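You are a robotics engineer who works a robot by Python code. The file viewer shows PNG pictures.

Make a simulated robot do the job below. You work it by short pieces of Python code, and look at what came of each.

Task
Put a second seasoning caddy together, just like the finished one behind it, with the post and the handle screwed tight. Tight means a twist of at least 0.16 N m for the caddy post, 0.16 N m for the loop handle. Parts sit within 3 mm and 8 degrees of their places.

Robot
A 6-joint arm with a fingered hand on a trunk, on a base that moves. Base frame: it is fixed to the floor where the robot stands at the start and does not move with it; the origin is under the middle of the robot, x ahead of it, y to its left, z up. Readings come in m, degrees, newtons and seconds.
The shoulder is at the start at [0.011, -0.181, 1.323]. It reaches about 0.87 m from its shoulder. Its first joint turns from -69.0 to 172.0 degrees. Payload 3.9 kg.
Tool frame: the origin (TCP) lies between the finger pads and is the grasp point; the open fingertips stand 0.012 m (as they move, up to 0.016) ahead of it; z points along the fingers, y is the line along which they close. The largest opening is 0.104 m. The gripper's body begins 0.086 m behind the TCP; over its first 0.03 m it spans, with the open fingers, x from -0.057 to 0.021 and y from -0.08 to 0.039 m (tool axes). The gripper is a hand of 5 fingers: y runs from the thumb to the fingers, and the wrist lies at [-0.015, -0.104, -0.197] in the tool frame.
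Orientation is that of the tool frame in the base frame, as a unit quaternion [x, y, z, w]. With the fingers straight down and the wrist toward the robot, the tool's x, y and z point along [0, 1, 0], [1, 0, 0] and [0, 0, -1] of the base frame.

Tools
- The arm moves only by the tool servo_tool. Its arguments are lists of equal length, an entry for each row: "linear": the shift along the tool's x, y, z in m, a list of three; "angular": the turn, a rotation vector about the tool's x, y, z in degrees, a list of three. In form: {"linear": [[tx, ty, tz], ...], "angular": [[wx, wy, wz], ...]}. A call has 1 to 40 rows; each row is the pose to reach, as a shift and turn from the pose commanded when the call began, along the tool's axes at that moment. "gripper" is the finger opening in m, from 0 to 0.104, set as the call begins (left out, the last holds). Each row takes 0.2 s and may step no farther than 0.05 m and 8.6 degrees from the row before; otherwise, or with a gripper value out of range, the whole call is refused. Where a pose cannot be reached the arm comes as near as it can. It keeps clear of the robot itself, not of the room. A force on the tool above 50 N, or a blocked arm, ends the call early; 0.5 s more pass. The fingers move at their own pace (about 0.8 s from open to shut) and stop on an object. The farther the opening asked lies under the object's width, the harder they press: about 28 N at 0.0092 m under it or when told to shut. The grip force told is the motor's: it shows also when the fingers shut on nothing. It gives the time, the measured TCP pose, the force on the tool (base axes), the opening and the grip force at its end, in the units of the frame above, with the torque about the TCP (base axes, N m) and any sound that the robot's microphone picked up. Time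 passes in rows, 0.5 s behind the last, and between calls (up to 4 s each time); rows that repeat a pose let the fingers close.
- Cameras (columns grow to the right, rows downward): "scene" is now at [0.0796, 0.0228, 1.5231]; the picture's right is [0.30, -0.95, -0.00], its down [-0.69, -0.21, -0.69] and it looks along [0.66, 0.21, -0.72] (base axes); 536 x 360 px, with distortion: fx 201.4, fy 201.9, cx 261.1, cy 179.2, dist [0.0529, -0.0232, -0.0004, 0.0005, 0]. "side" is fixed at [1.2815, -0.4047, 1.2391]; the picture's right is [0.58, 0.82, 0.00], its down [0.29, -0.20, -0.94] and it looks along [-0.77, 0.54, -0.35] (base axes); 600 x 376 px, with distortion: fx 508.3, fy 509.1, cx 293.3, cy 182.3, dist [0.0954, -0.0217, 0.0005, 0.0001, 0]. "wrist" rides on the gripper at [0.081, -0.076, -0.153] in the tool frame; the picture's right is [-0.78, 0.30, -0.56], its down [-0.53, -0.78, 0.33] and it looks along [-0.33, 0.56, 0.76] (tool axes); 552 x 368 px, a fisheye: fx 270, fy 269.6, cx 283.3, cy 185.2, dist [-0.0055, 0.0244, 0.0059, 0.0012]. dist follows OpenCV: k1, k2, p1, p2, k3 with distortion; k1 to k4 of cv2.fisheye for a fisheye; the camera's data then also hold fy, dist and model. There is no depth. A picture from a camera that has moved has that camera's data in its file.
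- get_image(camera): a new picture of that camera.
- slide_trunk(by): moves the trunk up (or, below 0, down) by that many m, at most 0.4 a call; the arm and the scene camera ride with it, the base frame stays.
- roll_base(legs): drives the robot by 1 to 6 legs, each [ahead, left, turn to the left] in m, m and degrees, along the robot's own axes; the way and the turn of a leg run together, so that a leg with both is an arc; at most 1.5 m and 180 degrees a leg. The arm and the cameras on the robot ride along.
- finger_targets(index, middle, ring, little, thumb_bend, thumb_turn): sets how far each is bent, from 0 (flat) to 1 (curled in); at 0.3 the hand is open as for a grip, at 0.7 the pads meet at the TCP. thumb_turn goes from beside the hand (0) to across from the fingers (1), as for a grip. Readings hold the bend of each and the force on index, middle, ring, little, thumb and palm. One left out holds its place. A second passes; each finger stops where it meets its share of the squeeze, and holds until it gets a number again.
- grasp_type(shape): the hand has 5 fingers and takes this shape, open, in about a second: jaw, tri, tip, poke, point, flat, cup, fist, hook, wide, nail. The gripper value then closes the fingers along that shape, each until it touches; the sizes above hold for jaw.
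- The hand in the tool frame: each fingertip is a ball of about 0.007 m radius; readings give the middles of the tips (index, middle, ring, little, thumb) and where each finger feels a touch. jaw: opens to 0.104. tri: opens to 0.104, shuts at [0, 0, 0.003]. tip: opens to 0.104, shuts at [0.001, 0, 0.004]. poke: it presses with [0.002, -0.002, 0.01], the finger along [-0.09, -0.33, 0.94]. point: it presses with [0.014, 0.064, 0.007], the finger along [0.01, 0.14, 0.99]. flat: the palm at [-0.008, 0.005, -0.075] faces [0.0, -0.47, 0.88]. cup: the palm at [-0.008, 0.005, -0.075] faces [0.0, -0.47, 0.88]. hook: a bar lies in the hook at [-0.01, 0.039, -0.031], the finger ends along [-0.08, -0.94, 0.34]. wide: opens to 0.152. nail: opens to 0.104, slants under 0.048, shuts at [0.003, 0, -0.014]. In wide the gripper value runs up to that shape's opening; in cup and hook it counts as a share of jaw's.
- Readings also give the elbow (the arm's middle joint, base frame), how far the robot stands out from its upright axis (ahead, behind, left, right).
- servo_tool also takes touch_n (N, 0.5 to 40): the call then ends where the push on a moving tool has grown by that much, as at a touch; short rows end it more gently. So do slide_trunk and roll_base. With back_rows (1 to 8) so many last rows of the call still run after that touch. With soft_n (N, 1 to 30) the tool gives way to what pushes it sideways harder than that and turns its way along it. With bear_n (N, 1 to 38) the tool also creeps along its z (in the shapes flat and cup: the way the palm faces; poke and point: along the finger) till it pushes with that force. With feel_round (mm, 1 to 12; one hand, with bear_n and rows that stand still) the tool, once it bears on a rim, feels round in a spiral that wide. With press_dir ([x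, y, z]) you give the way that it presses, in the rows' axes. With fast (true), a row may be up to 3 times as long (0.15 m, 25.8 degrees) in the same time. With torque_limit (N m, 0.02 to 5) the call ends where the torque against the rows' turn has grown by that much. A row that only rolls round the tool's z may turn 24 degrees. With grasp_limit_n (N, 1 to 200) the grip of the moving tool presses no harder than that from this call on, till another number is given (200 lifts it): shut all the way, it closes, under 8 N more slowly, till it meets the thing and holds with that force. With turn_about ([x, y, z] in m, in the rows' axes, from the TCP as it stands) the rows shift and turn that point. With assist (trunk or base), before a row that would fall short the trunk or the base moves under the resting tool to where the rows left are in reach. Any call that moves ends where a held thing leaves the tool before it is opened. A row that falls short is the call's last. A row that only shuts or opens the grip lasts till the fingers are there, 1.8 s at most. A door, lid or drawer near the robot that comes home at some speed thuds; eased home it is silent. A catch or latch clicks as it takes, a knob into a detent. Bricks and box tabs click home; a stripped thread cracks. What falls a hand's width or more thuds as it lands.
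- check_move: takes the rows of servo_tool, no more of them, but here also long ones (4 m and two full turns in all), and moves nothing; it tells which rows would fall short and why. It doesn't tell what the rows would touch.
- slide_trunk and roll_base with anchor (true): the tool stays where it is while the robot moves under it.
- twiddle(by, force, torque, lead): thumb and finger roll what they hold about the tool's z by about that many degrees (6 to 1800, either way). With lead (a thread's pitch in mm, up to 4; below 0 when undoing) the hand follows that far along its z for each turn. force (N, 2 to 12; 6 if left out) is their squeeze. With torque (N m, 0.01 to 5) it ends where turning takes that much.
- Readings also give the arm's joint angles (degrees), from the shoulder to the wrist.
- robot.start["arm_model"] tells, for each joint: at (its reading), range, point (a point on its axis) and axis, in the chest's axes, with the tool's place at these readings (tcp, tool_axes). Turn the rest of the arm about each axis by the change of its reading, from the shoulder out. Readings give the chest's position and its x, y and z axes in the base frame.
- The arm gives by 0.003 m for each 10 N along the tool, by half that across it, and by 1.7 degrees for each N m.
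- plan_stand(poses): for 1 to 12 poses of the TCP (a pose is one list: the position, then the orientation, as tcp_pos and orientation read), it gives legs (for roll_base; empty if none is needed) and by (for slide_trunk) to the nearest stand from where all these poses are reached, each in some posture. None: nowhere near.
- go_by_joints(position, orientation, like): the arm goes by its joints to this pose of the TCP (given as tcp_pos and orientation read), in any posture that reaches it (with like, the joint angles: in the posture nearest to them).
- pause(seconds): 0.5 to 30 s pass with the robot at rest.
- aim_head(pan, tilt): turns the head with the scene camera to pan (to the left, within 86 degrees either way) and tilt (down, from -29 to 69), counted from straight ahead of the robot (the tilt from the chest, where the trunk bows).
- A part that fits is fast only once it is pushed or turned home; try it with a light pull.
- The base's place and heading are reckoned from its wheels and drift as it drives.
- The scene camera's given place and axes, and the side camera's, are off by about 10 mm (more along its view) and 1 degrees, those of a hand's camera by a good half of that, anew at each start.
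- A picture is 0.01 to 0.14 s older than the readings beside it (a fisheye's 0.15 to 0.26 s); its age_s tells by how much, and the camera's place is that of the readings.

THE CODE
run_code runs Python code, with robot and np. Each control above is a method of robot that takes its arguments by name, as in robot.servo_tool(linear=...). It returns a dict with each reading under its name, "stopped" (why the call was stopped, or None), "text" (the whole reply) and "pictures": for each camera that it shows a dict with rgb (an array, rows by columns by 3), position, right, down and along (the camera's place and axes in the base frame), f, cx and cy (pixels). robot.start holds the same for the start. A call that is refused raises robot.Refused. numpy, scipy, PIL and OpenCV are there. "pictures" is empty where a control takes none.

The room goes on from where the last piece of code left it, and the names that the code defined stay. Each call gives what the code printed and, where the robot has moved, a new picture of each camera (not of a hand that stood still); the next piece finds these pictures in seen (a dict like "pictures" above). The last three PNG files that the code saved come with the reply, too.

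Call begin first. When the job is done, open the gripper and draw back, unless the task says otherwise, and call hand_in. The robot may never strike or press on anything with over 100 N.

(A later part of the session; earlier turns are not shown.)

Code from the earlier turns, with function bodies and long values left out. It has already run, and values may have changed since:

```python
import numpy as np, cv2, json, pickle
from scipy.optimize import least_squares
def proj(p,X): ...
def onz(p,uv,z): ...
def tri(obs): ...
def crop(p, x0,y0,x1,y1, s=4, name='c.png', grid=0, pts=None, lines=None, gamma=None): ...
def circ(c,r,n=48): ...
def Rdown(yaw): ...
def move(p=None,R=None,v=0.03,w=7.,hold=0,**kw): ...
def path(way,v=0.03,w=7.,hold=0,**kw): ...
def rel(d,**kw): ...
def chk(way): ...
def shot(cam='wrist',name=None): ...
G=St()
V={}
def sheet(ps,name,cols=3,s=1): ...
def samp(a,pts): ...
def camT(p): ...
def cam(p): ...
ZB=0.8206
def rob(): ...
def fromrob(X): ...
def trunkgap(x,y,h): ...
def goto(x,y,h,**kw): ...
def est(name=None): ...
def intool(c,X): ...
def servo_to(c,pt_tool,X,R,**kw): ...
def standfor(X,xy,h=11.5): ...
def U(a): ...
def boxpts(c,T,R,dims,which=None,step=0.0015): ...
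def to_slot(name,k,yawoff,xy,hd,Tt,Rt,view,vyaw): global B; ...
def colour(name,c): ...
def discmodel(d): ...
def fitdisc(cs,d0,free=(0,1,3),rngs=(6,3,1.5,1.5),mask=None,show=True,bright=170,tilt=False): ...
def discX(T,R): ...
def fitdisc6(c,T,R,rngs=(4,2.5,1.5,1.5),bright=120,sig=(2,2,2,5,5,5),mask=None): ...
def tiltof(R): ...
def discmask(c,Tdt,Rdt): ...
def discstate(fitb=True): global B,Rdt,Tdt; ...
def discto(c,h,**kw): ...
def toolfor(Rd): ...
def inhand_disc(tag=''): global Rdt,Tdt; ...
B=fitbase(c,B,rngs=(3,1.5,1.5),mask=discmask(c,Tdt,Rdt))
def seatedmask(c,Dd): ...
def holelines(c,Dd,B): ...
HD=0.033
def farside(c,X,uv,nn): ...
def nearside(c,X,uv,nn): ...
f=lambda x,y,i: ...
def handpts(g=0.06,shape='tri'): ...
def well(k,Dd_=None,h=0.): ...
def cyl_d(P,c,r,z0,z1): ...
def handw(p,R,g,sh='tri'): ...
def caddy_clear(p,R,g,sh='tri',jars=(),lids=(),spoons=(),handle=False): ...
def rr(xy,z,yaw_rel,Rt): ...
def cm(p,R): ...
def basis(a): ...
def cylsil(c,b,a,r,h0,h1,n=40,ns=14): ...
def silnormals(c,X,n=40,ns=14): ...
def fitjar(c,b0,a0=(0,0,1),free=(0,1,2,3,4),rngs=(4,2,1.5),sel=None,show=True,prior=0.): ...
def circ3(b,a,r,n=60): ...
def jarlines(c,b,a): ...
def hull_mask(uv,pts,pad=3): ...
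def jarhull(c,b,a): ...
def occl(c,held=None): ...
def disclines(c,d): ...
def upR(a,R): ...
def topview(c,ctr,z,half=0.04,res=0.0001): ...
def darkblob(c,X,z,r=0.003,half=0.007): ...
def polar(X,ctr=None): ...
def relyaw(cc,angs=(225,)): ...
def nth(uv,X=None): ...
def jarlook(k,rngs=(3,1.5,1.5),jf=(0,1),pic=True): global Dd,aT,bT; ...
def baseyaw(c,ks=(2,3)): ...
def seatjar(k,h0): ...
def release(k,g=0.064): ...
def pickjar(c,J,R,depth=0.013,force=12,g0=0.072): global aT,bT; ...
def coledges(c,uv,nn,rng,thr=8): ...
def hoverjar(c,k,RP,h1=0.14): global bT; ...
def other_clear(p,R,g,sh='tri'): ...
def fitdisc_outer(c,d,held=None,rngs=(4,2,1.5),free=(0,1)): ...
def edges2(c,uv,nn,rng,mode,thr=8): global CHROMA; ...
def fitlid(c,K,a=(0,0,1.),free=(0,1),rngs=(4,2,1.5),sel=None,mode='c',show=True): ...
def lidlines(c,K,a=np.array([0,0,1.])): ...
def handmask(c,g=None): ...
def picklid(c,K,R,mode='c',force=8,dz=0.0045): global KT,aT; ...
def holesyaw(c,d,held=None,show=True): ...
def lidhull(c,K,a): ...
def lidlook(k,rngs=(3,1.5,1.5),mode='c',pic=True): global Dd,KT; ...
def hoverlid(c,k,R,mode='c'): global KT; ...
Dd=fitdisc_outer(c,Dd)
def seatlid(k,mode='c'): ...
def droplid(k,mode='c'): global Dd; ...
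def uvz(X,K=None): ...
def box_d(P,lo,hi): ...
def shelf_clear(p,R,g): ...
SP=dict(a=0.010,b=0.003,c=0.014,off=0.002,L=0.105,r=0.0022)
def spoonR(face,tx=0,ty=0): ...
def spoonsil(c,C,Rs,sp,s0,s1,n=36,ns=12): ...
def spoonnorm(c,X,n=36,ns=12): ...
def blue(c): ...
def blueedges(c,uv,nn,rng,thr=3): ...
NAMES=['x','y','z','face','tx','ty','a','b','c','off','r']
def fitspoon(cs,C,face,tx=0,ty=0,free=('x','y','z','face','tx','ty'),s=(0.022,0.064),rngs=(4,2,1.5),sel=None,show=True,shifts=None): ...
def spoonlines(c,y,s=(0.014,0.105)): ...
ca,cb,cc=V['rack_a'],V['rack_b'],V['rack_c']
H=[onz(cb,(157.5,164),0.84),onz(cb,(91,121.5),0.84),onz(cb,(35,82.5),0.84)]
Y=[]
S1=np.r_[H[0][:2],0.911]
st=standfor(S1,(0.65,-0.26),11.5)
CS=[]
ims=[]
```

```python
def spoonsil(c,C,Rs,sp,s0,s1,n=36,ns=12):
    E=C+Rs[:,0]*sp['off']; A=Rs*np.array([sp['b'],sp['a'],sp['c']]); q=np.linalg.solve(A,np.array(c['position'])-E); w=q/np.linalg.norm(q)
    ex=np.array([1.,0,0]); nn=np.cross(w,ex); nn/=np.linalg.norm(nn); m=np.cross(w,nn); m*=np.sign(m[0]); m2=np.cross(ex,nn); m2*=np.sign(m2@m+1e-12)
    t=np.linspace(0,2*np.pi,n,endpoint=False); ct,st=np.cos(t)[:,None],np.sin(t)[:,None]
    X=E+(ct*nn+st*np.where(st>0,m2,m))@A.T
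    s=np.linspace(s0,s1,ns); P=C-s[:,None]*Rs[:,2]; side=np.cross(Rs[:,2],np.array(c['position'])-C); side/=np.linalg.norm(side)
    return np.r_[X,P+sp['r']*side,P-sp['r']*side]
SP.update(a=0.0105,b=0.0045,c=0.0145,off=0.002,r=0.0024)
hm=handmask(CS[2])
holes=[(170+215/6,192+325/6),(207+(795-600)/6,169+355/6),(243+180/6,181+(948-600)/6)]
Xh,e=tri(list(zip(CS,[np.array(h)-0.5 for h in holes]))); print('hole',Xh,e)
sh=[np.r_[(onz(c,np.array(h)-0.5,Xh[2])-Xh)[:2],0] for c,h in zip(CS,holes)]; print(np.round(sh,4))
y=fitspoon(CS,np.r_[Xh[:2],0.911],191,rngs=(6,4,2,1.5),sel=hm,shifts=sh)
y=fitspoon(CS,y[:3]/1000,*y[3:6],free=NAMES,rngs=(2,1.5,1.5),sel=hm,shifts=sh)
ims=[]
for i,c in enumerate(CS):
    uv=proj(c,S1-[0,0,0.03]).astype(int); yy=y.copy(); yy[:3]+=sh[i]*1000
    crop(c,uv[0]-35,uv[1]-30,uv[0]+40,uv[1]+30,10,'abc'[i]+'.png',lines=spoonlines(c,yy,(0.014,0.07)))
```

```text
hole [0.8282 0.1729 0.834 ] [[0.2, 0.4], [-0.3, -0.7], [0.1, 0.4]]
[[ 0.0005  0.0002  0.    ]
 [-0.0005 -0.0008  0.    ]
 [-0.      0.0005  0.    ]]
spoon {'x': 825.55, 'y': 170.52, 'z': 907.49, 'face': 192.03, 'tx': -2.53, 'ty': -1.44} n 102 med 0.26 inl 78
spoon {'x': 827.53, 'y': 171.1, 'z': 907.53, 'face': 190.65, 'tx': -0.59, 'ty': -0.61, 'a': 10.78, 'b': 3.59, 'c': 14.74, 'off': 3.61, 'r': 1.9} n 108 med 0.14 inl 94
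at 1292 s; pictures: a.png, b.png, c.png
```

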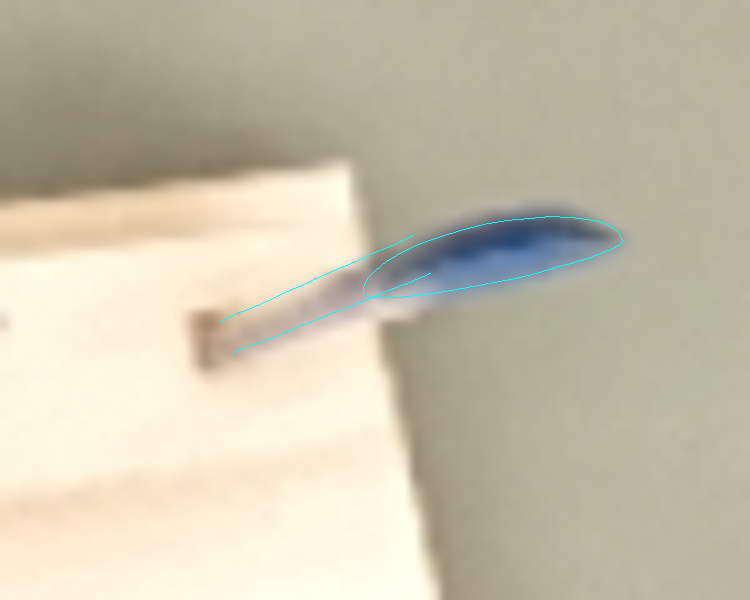

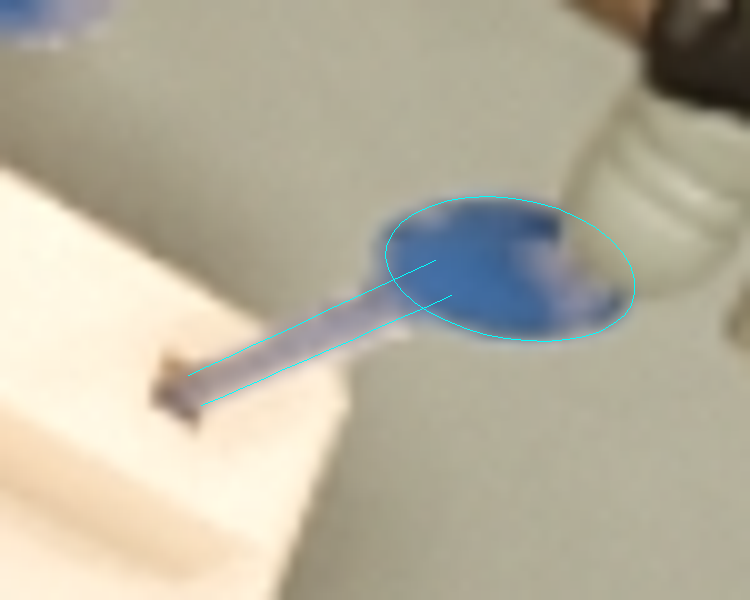

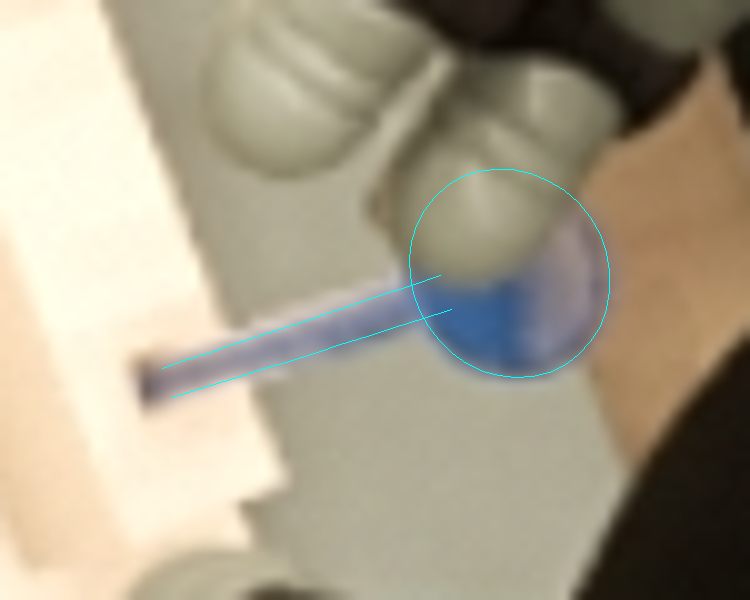

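```python
SP.update(a=0.0108,b=0.004,c=0.0147,off=0.003,r=0.0022); ZS=0.9085
RS=Rdown(11.3); ptS=np.array([0,-0.0005,0.0036])
C=np.r_[y[:2]/1000,ZS]; FACE=191.3
def bowlmid(y): return y[:3]/1000+spoonR(*y[3:6])[:,0]*0.001
r=move(np.r_[C[:2]-0.012*U(11.3)[:2],0.96],RS,v=0.012,hold=1,gripper=0.024,quiet=True)
r=move(np.r_[C[:2],0.946],RS,v=0.006,hold=5)
c=est(); y=fitspoon(c,C,FACE,-0.5,-0.5,free=('x','y'),sel=handmask(c))
print(intool(c,bowlmid(y)))
r=servo_to(c,ptS,bowlmid(y)+[0,0,0.024],RS,v=0.004,hold=2)
r=rel([0,0,-0.024],v=0.003,touch_n=1.5,hold=1); move(hold=4,quiet=True)
c=est(); y=fitspoon(c,y[:3]/1000,FACE,-0.5,-0.5,free=('x','y'),sel=handmask(c),rngs=(2,1.5))
print((intool(c,bowlmid(y))-ptS)*1000)
crop(c,225,185,335,285,9,'a.png',lines=spoonlines(c,y,(0.014,0.07)))
```

```text
t1296 p [0.8275 0.1695 0.9457] yaw11.4 F [-0.4, 0.2, -0.1] w 0.0247 ff [0.0, 0.1, 0.0, 0.1, 0.1, 0.0]   | mean force: [0.0, 0.02, 0.13]
spoon {'x': 827.24, 'y': 170.42} n 41 med 0.20 inl 32
[ 0.0006 -0.0011  0.0378]
 t1300 p [0.827  0.1695 0.9121] yaw11.2 F [0.3, 0.1, -1.0] w 0.0247 ff [0.1, 0.1, 0.0, 0.0, 0.1, 0.1]  
spoon {'x': 826.46, 'y': 171.2} n 55 med 0.15 inl 49
[ 0.9847 -0.8162  0.4228]
at 1301 s; pictures: scene, wrist, side, a.png
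```

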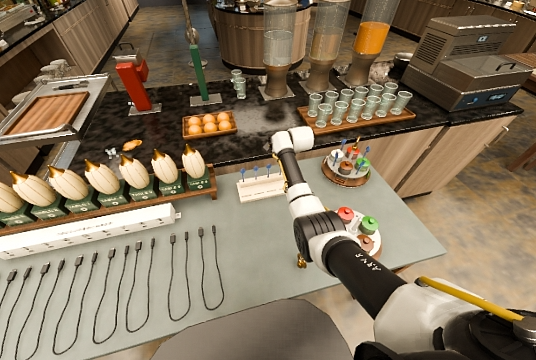

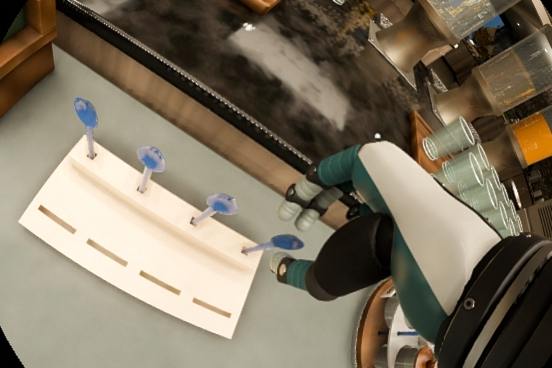

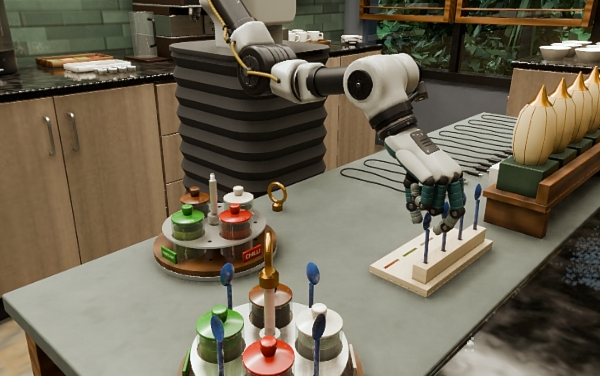

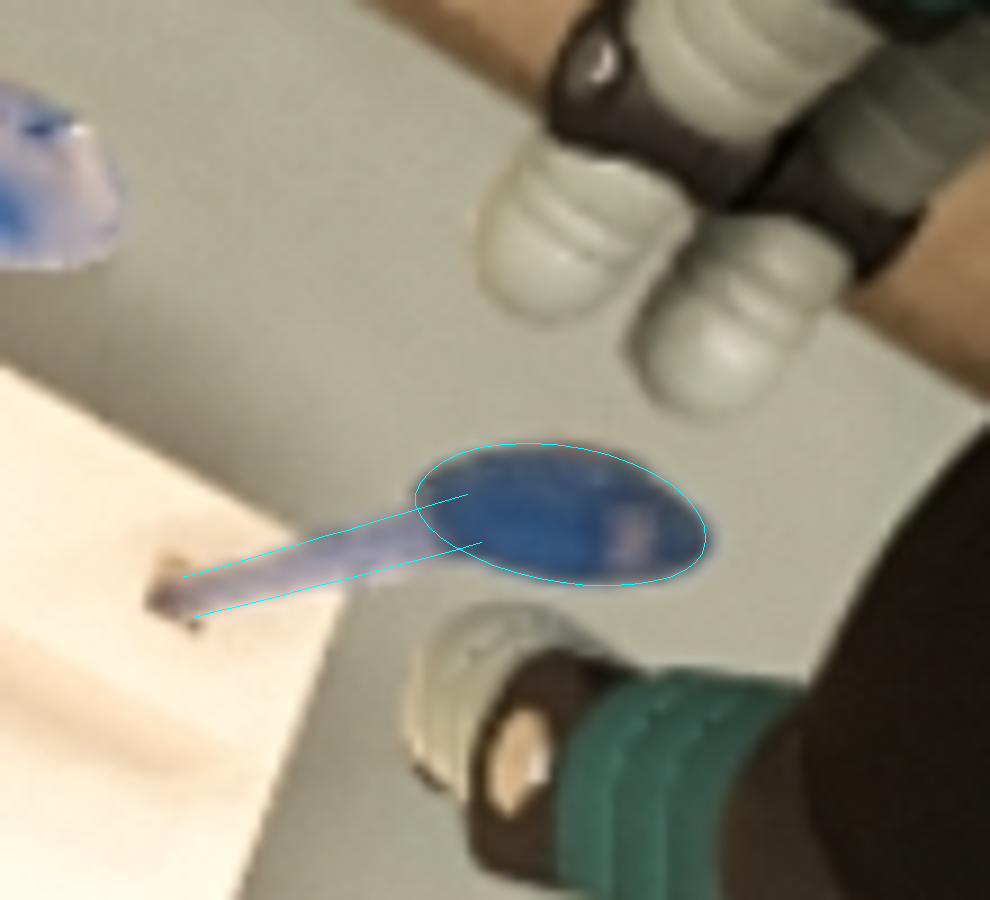

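```python
e=intool(c,bowlmid(y))-ptS; rel(G.R@e,hold=3,quiet=True)
r=move(gripper=0.012,hold=4,grasp_limit_n=4)
r=move(gripper=0.0,hold=8,grasp_limit_n=4); print(r['fingertips'],r['grip_force'])
c=est(); V['sp_grip']=c
crop(c,225,185,335,285,9,'a.png')
```

```text
t1304 p [0.8257 0.1699 0.9118] yaw11.2 F [0.7, -0.6, 0.4] w 0.0139 ff [0.1, 0.0, 0.0, 0.0, 0.0, 0.1]   | mean force: [0.02, -0.04, 0.0]
 t1307 p [0.8259 0.1703 0.9121] yaw11.2 F [0.6, -0.4, 0.3] w 0.0 ff [2.4, 2.0, 0.0, 0.0, 3.9, 0.0]   | mean force: [0.14, -0.06, 0.2]
[[0.0098, 0.0051, 0.0045], [-0.0079, 0.0065, 0.0042], [-0.0248, -0.0065, -0.062], [-0.0359, -0.0074, -0.0681], [-0.0001, -0.009, 0.0028]] 4.0
at 1307 s; pictures: scene, wrist, side, a.png
```

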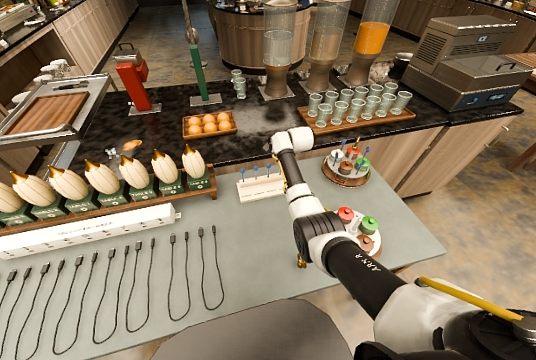

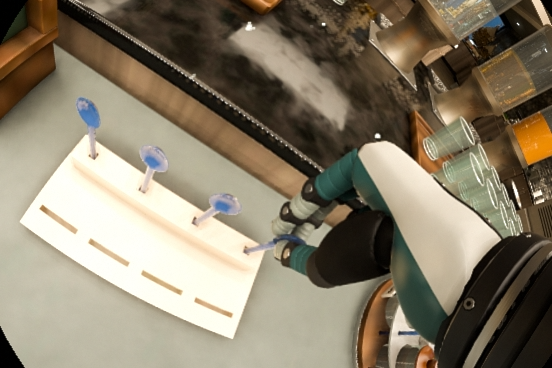

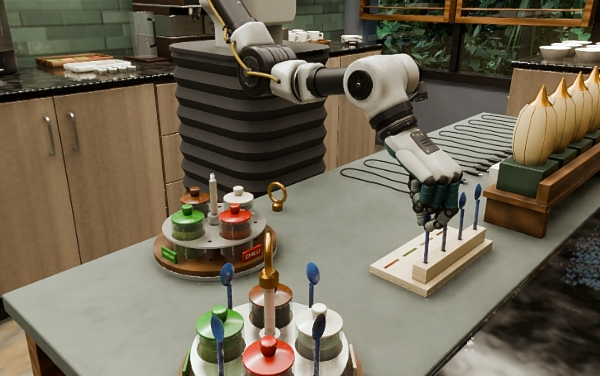

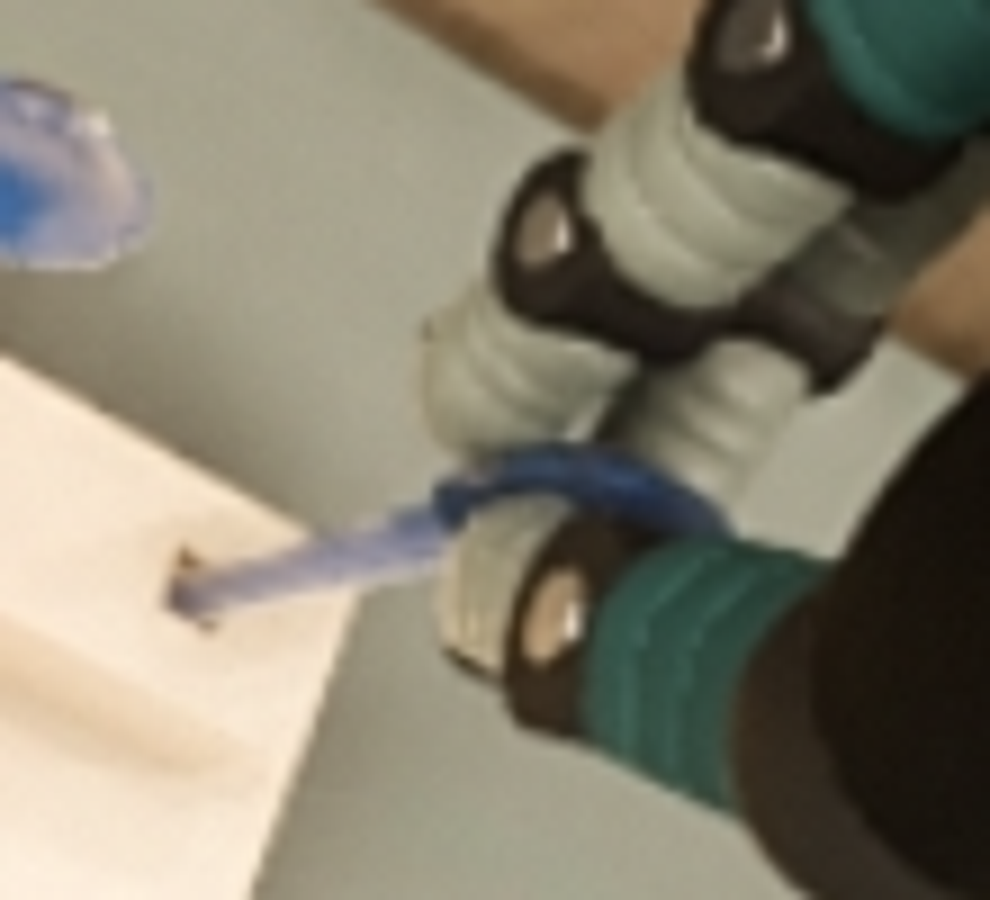

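```python
r=rel([0,0,0.012],v=0.002,touch_n=2.5,hold=1); 
if r['stopped'] is None: r=rel([0,0,0.04],v=0.003,touch_n=2.5,hold=1)
r=move(hold=4)
c=est(); V['sp_up']=c
crop(c,215,190,315,280,10,'a.png')
p=shot('side'); crop(p,395,150,465,260,8,'b.png')
```

```text
t1308 p [0.8259 0.1701 0.9244] yaw11.2 F [-0.7, 0.3, -0.5] w 0.0 ff [2.2, 1.7, 0.0, 0.0, 3.9, 0.0]  
 t1312 p [0.8247 0.1713 0.9632] yaw11.2 F [0.2, 0.0, 0.0] w 0.0002 ff [2.4, 2.0, 0.1, 0.0, 4.2, 0.1]  
 t1313 p [0.8246 0.1713 0.9628] yaw11.2 F [0.3, -0.3, 0.6] w 0.0 ff [3.4, 2.0, 0.0, 0.0, 4.3, 0.1]   | mean force: [-0.27, 0.11, 0.01]
at 1313 s; pictures: scene, wrist, side, a.png, b.png
```

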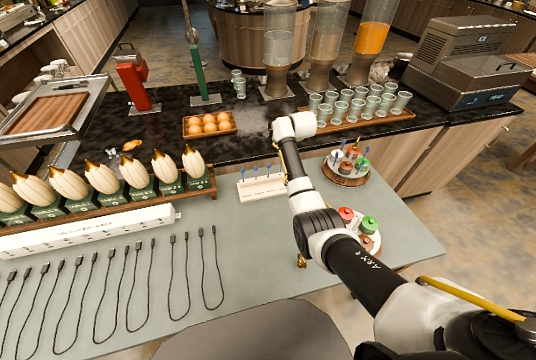

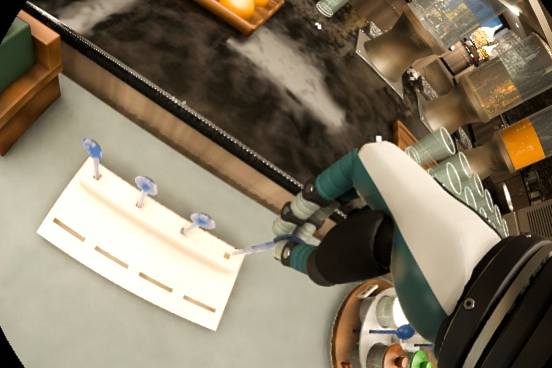

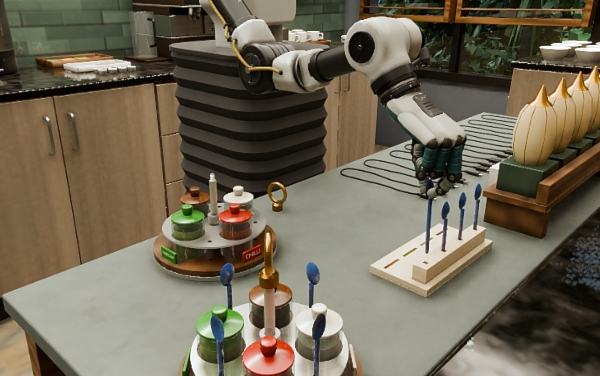

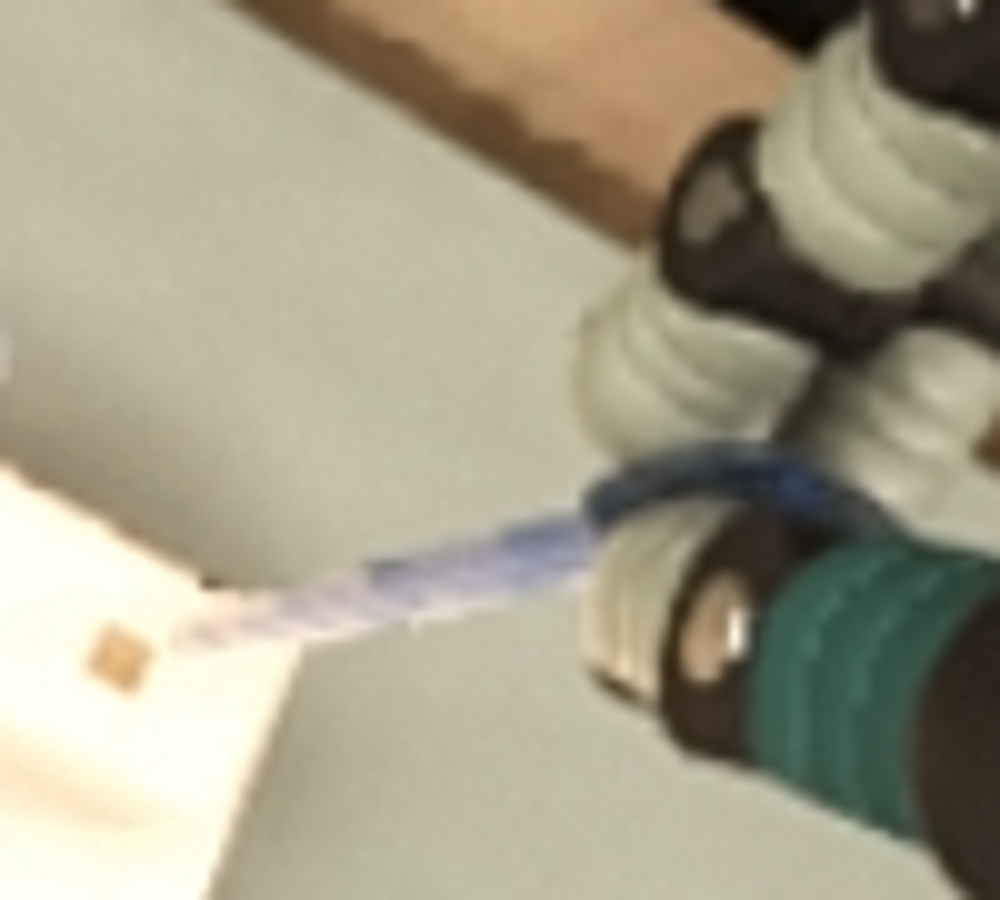

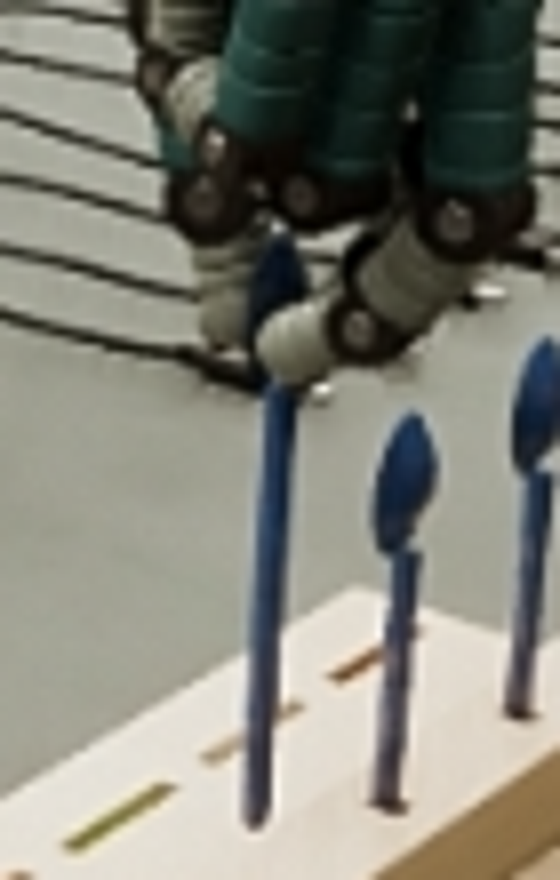

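```python
cu=c
tip=onz(cu,(231.7,254.3),cu['tp'][2]-0.108); print('tip in tool',intool(cu,tip), 'hole',onz(cu,(226.4,255.3),0.84),'tip',tip)
r=path([(np.r_[G.p[:2],1.0],RS),(np.r_[fromrob([0.52,-0.28,0])[:2],1.08],RS)],v=0.015,hold=4)
c=est(); V['sp_air']=c
crop(c,220,225,300,270,13,'a.png',grid=10)
p=shot('side'); V['sp_air_side']=p; uv=proj(cam(p) if False else p,c['tp']-[0,0,0.05]); print(uv)
crop(p,int(uv[0]-35),int(uv[1]-55),int(uv[0]+35),int(uv[1]+55),8,'b.png',grid=10)
```

```text
tip in tool [0.0016 0.0014 0.108 ] hole [0.8253 0.1742 0.84  ] tip [0.825  0.1737 0.8546]
 t1316 p [0.6997 0.1173 1.0796] yaw11.2 F [0.6, 0.3, 0.7] w 0.0 ff [2.8, 2.5, 0.1, 0.0, 4.3, 0.0]   | mean force: [-0.14, -0.34, -0.11]
[351.0112 134.5515]
at 1317 s; pictures: scene, wrist, side, a.png, b.png
```

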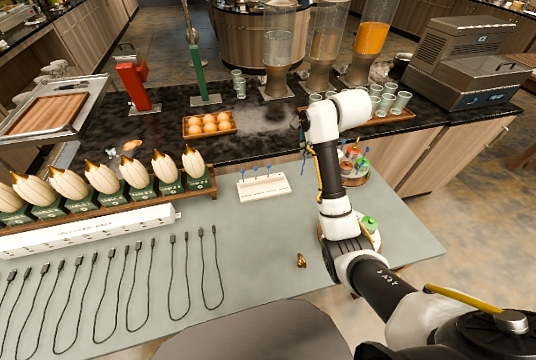

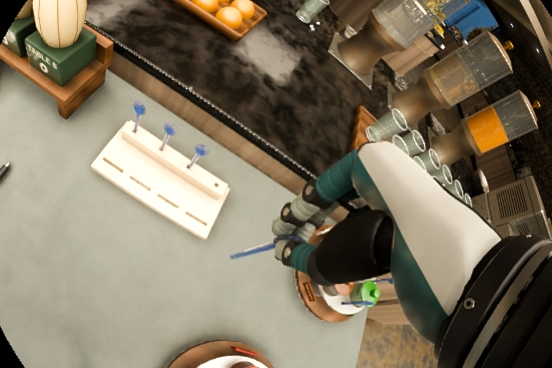

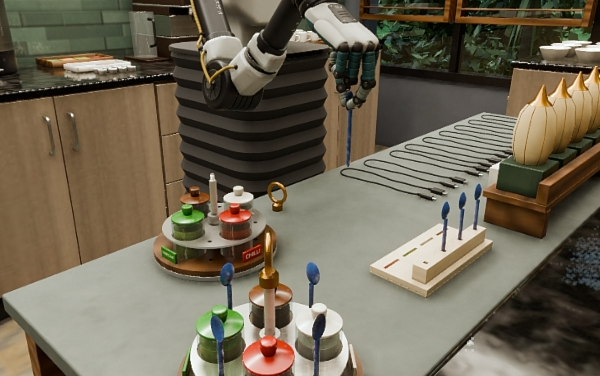

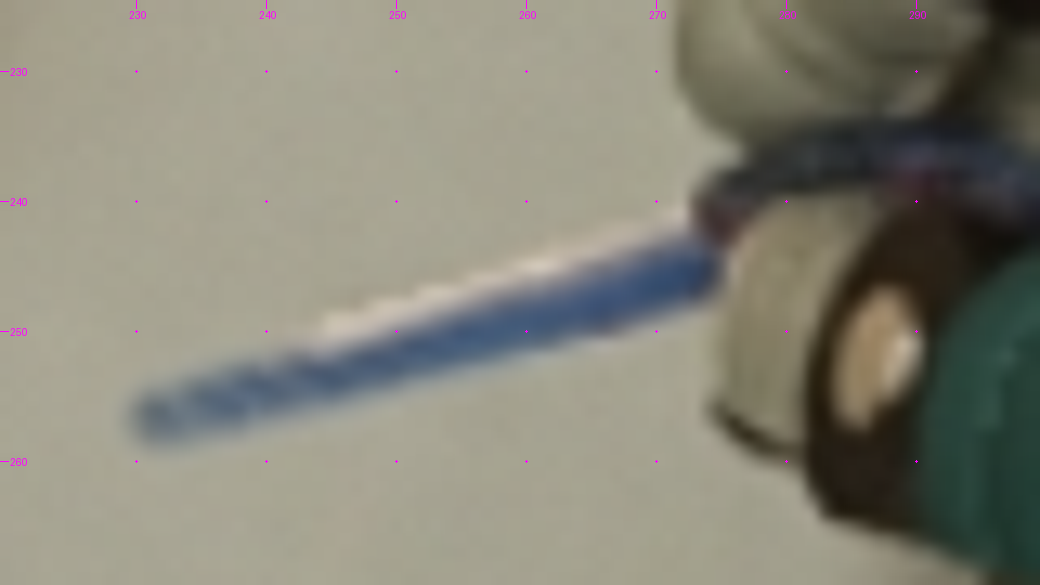

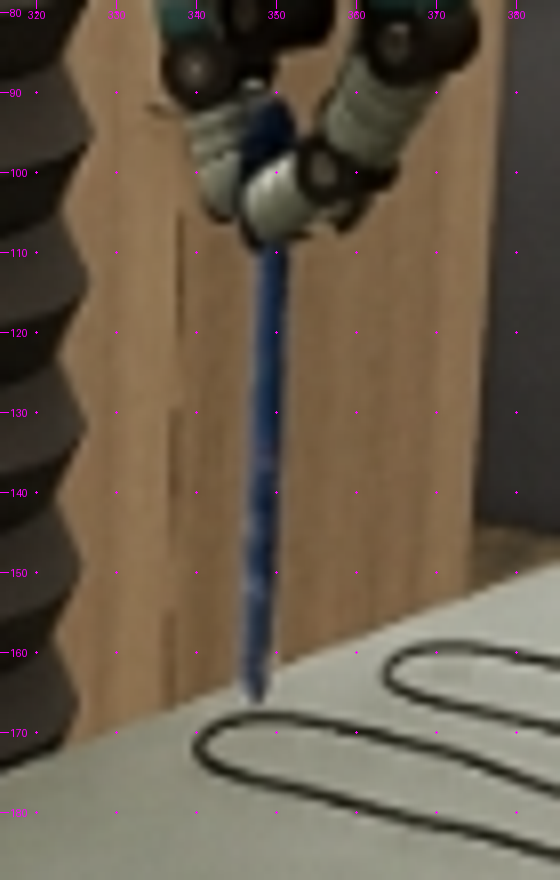

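```python
ps=V['sp_air_side']
def on_vertical(p,uv,xy):
    o=np.array(p['position']); d=onz(p,uv,0.5)-o; t=((np.array(xy)-o[:2])@d[:2])/(d[:2]@d[:2]); return o+t*d
top=on_vertical(ps,(349,90.5),c['tp'][:2]); bot=on_vertical(ps,(347.3,166.3),c['tp'][:2]); print(top,bot,np.linalg.norm(top-bot))
def hole(k,h=HD): return np.r_[Dd[:2]+0.0707*U(Dd[3]+45+90*k)[:2],ZB+h]
TZ=0.1065   # centre of the rounded end, along the tool's z
def fitstem(c,tipT,topT,rngs=(4,2,1.5),show=True):
    """stem in the tool frame; returns end-cap centre and a point at the pinch height"""
    cT=camT(c); im=c['rgb'].astype(float); tipT=np.array(tipT,float); topT=np.array(topT,float)
    for rng in rngs:
        s=np.linspace(0.22,0.93,26); uv=proj(cT,topT+s[:,None]*(tipT-topT)); t=uv[-1]-uv[0]; t/=np.linalg.norm(t); n=np.array([-t[1],t[0]])
        w=0.0024*270/np.linalg.norm(topT+s[:,None]*(tipT-topT)-cT['position'],axis=1); off=[]
        for u,wi in zip(uv,w):
            q=np.arange(-rng-wi-1,rng+wi+1.01,0.25); pr=np.mean([samp(im,u+k*t+q[:,None]*n) for k in (-0.7,0,0.7)],0); g=np.linalg.norm(pr[4:]-pr[:-4],axis=1)**0.5; qq=q[2:-2]
            cand=np.arange(-rng,rng+0.01,0.125); bl=100*np.log((pr[:,2]+8)/(0.35*pr[:,0]+0.65*pr[:,1]+8))
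            sc=[np.interp(x-wi,qq,g)*np.interp(x+wi,qq,g)*max(1,np.interp(x,q,bl)+18)**0.5 for x in cand]; off.append(cand[int(np.argmax(sc))])
        off=np.array(off); r_=least_squares(lambda x:x[0]+x[1]*s-off,[0,0],loss='cauchy',f_scale=0.3); a0,a1=r_.x
        ut=proj(cT,tipT)+n*(a0+a1); u0=proj(cT,topT+0.22*(tipT-topT))+n*(a0+0.22*a1)
        q=np.arange(-5,9,0.25); pr=np.mean([samp(im,ut+q[:,None]*t+k*n) for k in (-0.7,0,0.7)],0); g=np.linalg.norm(pr[4:]-pr[:-4],axis=1)*np.exp(-0.5*((q[2:-2]-2.2)/(rng+0.5))**2); j=int(np.argmax(g))
        ww=np.clip(g[max(0,j-3):j+4]-0.7*g[j],0,None); e=(ww*q[2:-2][max(0,j-3):j+4]).sum()/ww.sum()
        ut=ut+t*(e-w[-1]*0.95); tipT=onzT(cT,ut,TZ)
        # slide the top sideways only
        P=topT+0.22*(tipT-topT); side=np.cross(tipT-topT,cT['position']-topT); side/=np.linalg.norm(side); k=(proj(cT,P+0.001*side)-proj(cT,P))@n; topT=topT+side*0.001*((u0-proj(cT,P))@n)/k/0.78
    ax=tipT-topT
    if show: print('tipT',(tipT*1000).round(1),'topT',(topT*1000).round(1),'tilt deg',np.degrees(ax[:2]/ax[2]).round(2),'end px',ut.round(1),'res %.2f'%np.median(np.abs(r_.fun)))
    return tipT,topT
def onzT(cT,uv,z): return onz(cT,uv,z)
topT=np.array([0,0.0005,0.0036])
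tipT,topT=fitstem(V['sp_up'],[0.001,0.001,TZ],topT)
tipT,topT=fitstem(c,tipT,topT)
goto(*standfor(hole(1),(0.55,-0.34),11.5))
RP=Rdown(Dd[3]+135-180)
r=path([(np.r_[hole(1)[:2]+0.01*U(146)[:2],1.08],RP),(np.r_[hole(1)[:2]+0.01*U(146)[:2],1.03],RP)],v=0.012,w=5,hold=5)
c=est(); Dd=fitdisc_outer(c,Dd,rngs=(10,5,2,1.5)); holesyaw(c,Dd)
tipT,topT=fitstem(c,tipT,topT)
crop(c,100,150,340,368,4,'a.png',lines=[proj(c,circ(Dd[:3],Dd[6])),proj(camT(c),np.array([topT,tipT]))])
```

```text
[0.6961 0.113  1.0984] [0.6975 0.1147 0.9769] 0.12145531409283042
tipT [  2.8   1.5 106.5] topT [-0.3  0.2  3.6] tilt deg [1.68 0.75] end px [231.4 253.5] res 0.28
tipT [  0.6  -1.1 106.5] topT [-0.9 -0.5  3.6] tilt deg [ 0.82 -0.33] end px [232.2 256.7] res 0.10
roll t1319 p [0.4298 0.0446 1.0789] yaw11.3 F [0.9, 0.1, -0.8] w 0.0 ff [2.8, 2.4, 0.0, 0.0, 4.3, 0.0]  
  base [-0.1428, 0.2141, 11.7] q [30.3, 11.8, 0.0, 111.7, 11.8, -104.5, 4.4]
 t1322 p [0.462  0.0015 1.031 ] yaw-33.4 F [-0.2, 0.0, -0.5] w 0.0 ff [2.8, 2.1, 0.1, 0.0, 3.8, 0.0]   | mean force: [0.27, -0.11, -0.35]
disc [ 0.5342 -0.0434  0.8531 11.6     0.0561  0.0275  0.0901] n 55 med 0.14 inl 52
holes [(0, (70.3, 56.41)), (1, (70.5, 146.82))]
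tipT [ -5.1  -1.4 106.5] topT [-0.5 -0.1  3.6] tilt deg [-2.56 -0.71] end px [236.6 259.2] res 0.11
at 1323 s; pictures: scene, wrist, side, a.png
```

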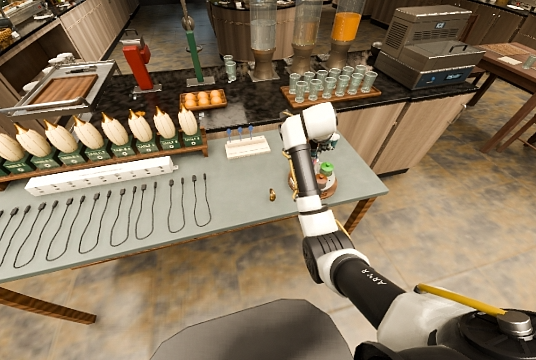

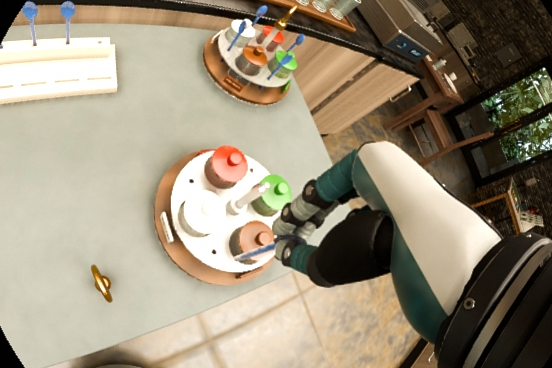

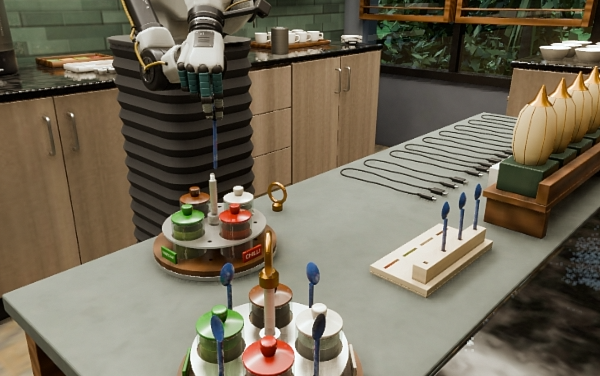

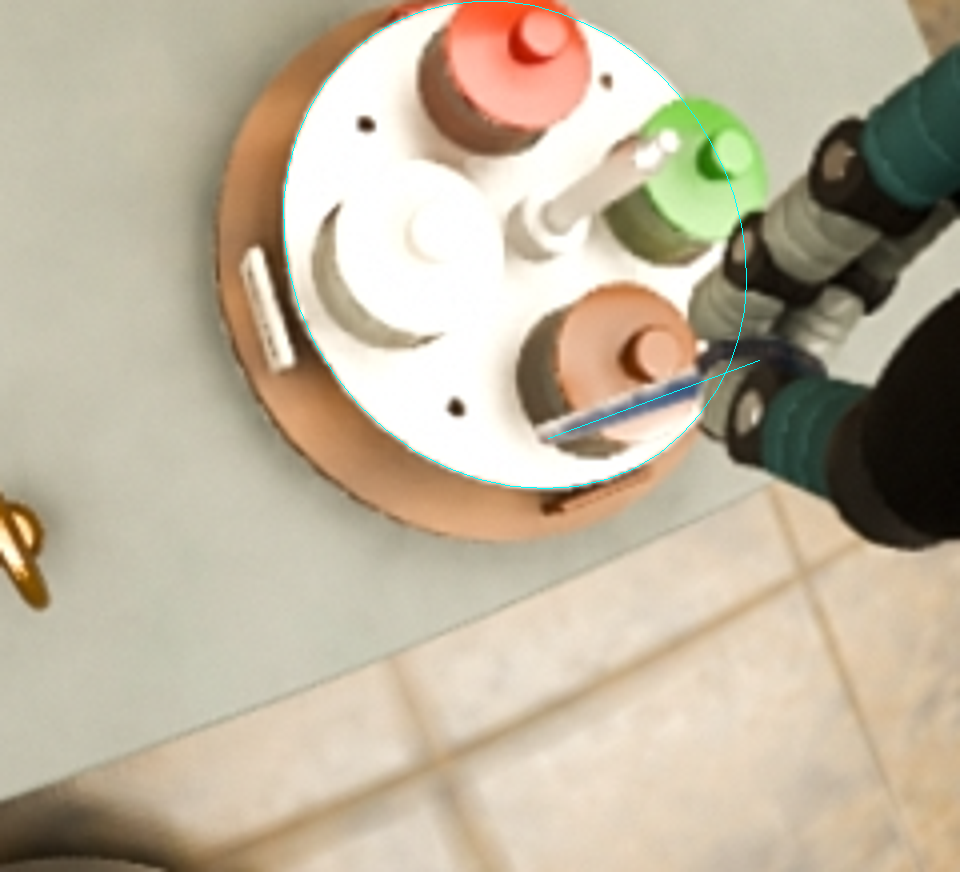

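```python
def stemR(c,tipT,topT,yaw):
    ax=tipT-topT; ax/=np.linalg.norm(ax); R=Rdown(yaw); return upR(-R@ax,R)
def spoonlook(k,rngs=(3,1.5,1.5),srng=(4,2,1.5),pic=True,side=False):
    global Dd,tipT,topT
    c=est(); cT=camT(c); sh_=np.r_[proj(cT,circ3(topT,tipT-topT,0.003)),proj(cT,circ3(tipT,tipT-topT,0.003))]
    Dd=fitdisc_outer(c,Dd,sh_,rngs); B[:2]=Dd[:2]
    tipT,topT=fitstem(c,tipT,topT,srng); T=c['tp']+c['tR']@tipT; ax=c['tR']@(tipT-topT)
    Hh=hole(k)
    if not hull_mask(proj(c,Hh[None]),sh_,4.5)[0]:
        try:
            X,r_,_=darkblob(c,Hh,Hh[2],half=0.006); print('hole seen',((X-Hh)*1000).round(1),r_.round(1))
        except ValueError: pass
    print('tip - hole mm',((T-Hh)*1000).round(1),'tilt deg',np.degrees(ax[:2]/-ax[2]).round(2))
    if pic:
        crop(c,205,225,295,285,11,'a.png',lines=[proj(c,circ(Hh,0.0032)),proj(c,circ3(T,ax,0.0023))])
        crop(c,205,225,295,285,11,'b.png')
    if side:
        p=shot('side'); uv=proj(p,Hh); crop(p,int(uv[0]-25),int(uv[1]-45),int(uv[0]+25),int(uv[1]+20),12,'c.png',grid=10)
    return c,T,Hh
YAW=Dd[3]+135-180
r=servo_to(c,tipT,hole(1,HD+0.07),RP,v=0.008,hold=1)
r=rel([0,0,-0.056],v=0.008,hold=4)
c,T,Hh=spoonlook(1,rngs=(5,3,1.5),srng=(6,3,1.5),side=True)
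```

```text
t1326 p [ 0.4794 -0.0019  0.974 ] yaw-33.4 F [0.7, 1.1, 0.3] w 0.0 ff [2.8, 2.1, 0.1, 0.1, 3.7, 0.0]   | mean force: [0.1, -0.06, -0.06]
disc [ 0.5345 -0.0435  0.8531 11.6     0.0561  0.0275  0.0901] n 53 med 0.13 inl 47
tipT [ -3.5  -3.4 106.5] topT [-0.4 -0.   3.6] tilt deg [-1.72 -1.89] end px [234.7 260.3] res 0.43
tip - hole mm [-1.6  1.5 14.3] tilt deg [-2.67 -0.47]
at 1326 s; pictures: scene, wrist, side, a.png, b.png, c.png
```

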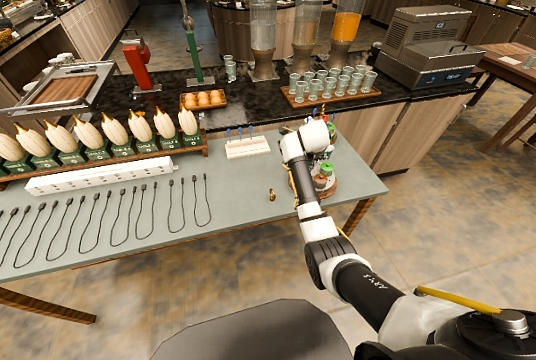

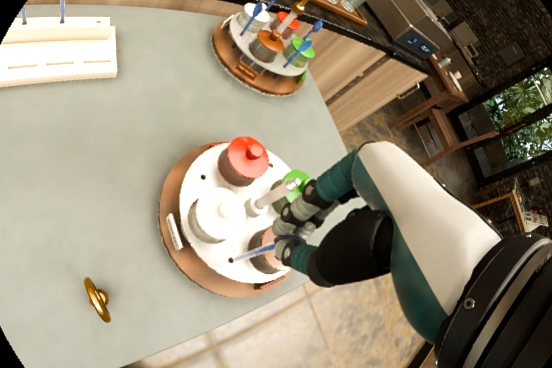

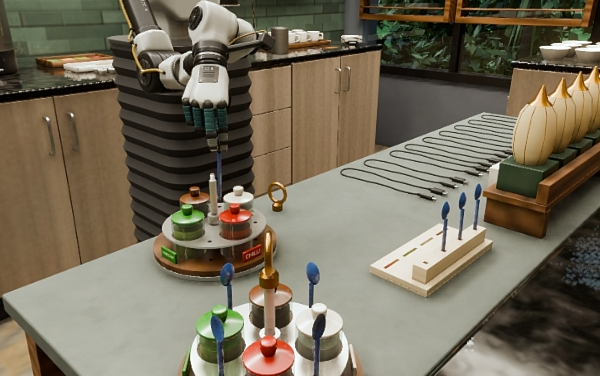

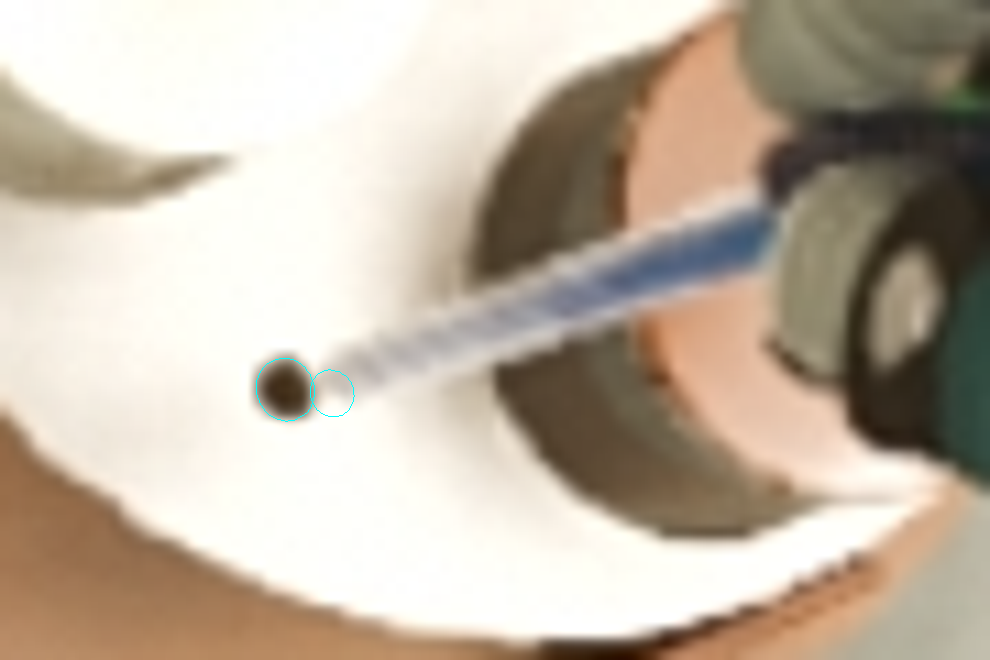

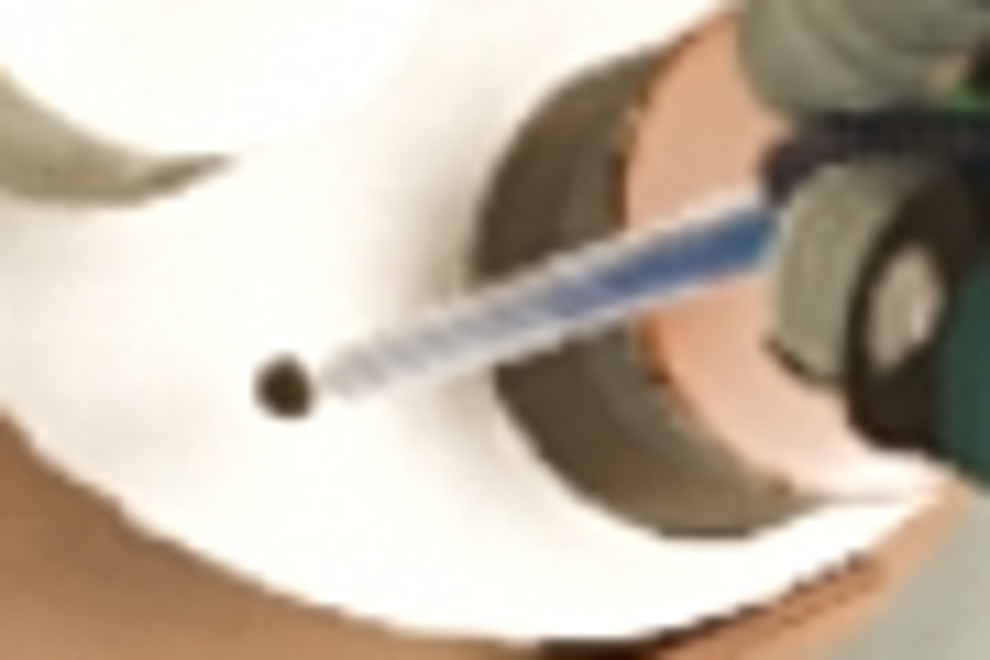

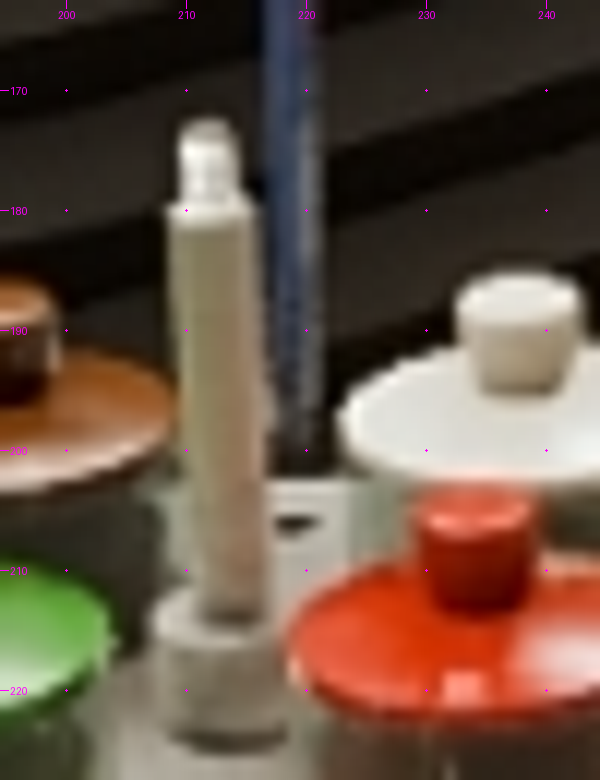

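```python
def tipfind(c,tipT,topT,rng=3,show=True,dbg=False):
    cT=camT(c); im=c['rgb'].astype(float); u=proj(cT,tipT); u0=proj(cT,topT)
    for it in range(3):
        t=(u0-u)/np.linalg.norm(u0-u); n=np.array([-t[1],t[0]]); q=np.arange(-4.5-(rng if it==0 else 0),4.51+(rng if it==0 else 0),0.25); offs=[]
        for s in np.arange(1.5,7.1,1.):
            pr=samp(im,u+s*t+q[:,None]*n); bg=np.linspace(pr[:3].mean(0),pr[-3:].mean(0),len(q)); w=np.abs(pr-bg).sum(1); w=np.clip(w-0.3*w.max(),0,0.35*w.max()); offs.append((w*q).sum()/w.sum()*(np.linalg.norm(u0-u)/(np.linalg.norm(u0-u)-s)))
        u=u+n*np.median(offs)
        q=np.arange(-7,7.01,0.25); pr=np.mean([samp(im,u+q[:,None]*t+k*n) for k in (-0.6,0,0.6)],0); sd=np.mean([samp(im,u+q[:,None]*t+k*n) for k in (-4.5,4.5)],0)
        dk=(sd-pr)[:,0]; bl=(pr[:,2]-pr[:,0])-(sd[:,2]-sd[:,0]); ref=np.median(dk[q>2.5])
        j=np.where(q<=3)[0][-1]
        while j>0 and dk[j]>0.4*ref and not (dk[j]>1.6*ref and bl[j]<0): j-=1
        e=q[j]+0.125
        if dbg: print(np.c_[q,dk,bl][::2].round(1).tolist())
        u=u+t*(e+1.9)
    T=onz(cT,u,TZ)
    if show: print('tip px',u.round(1),'tipT',(T*1000).round(1))
    return T
topT=np.array([-0.0004,0,0.0036])
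T_=tipfind(c,tipT,topT); tipfind(V['sp_air'],np.array([0,-0.001,TZ]),topT)
print((c['tp']+c['tR']@T_-Hh)*1000)
crop(c,222,248,252,268,30,'a.png',lines=[proj(c,circ(Hh,0.0032)),proj(camT(c),circ3(T_,T_-topT,0.0023))])
```

```text
tip px [234.6 259. ] tipT [ -2.8  -2.2 106.5]
tip px [231.8 256.8] tipT [  1.   -1.5 106.5]
[-0.2544  1.4257 14.333 ]
at 1326 s; pictures: a.png
```

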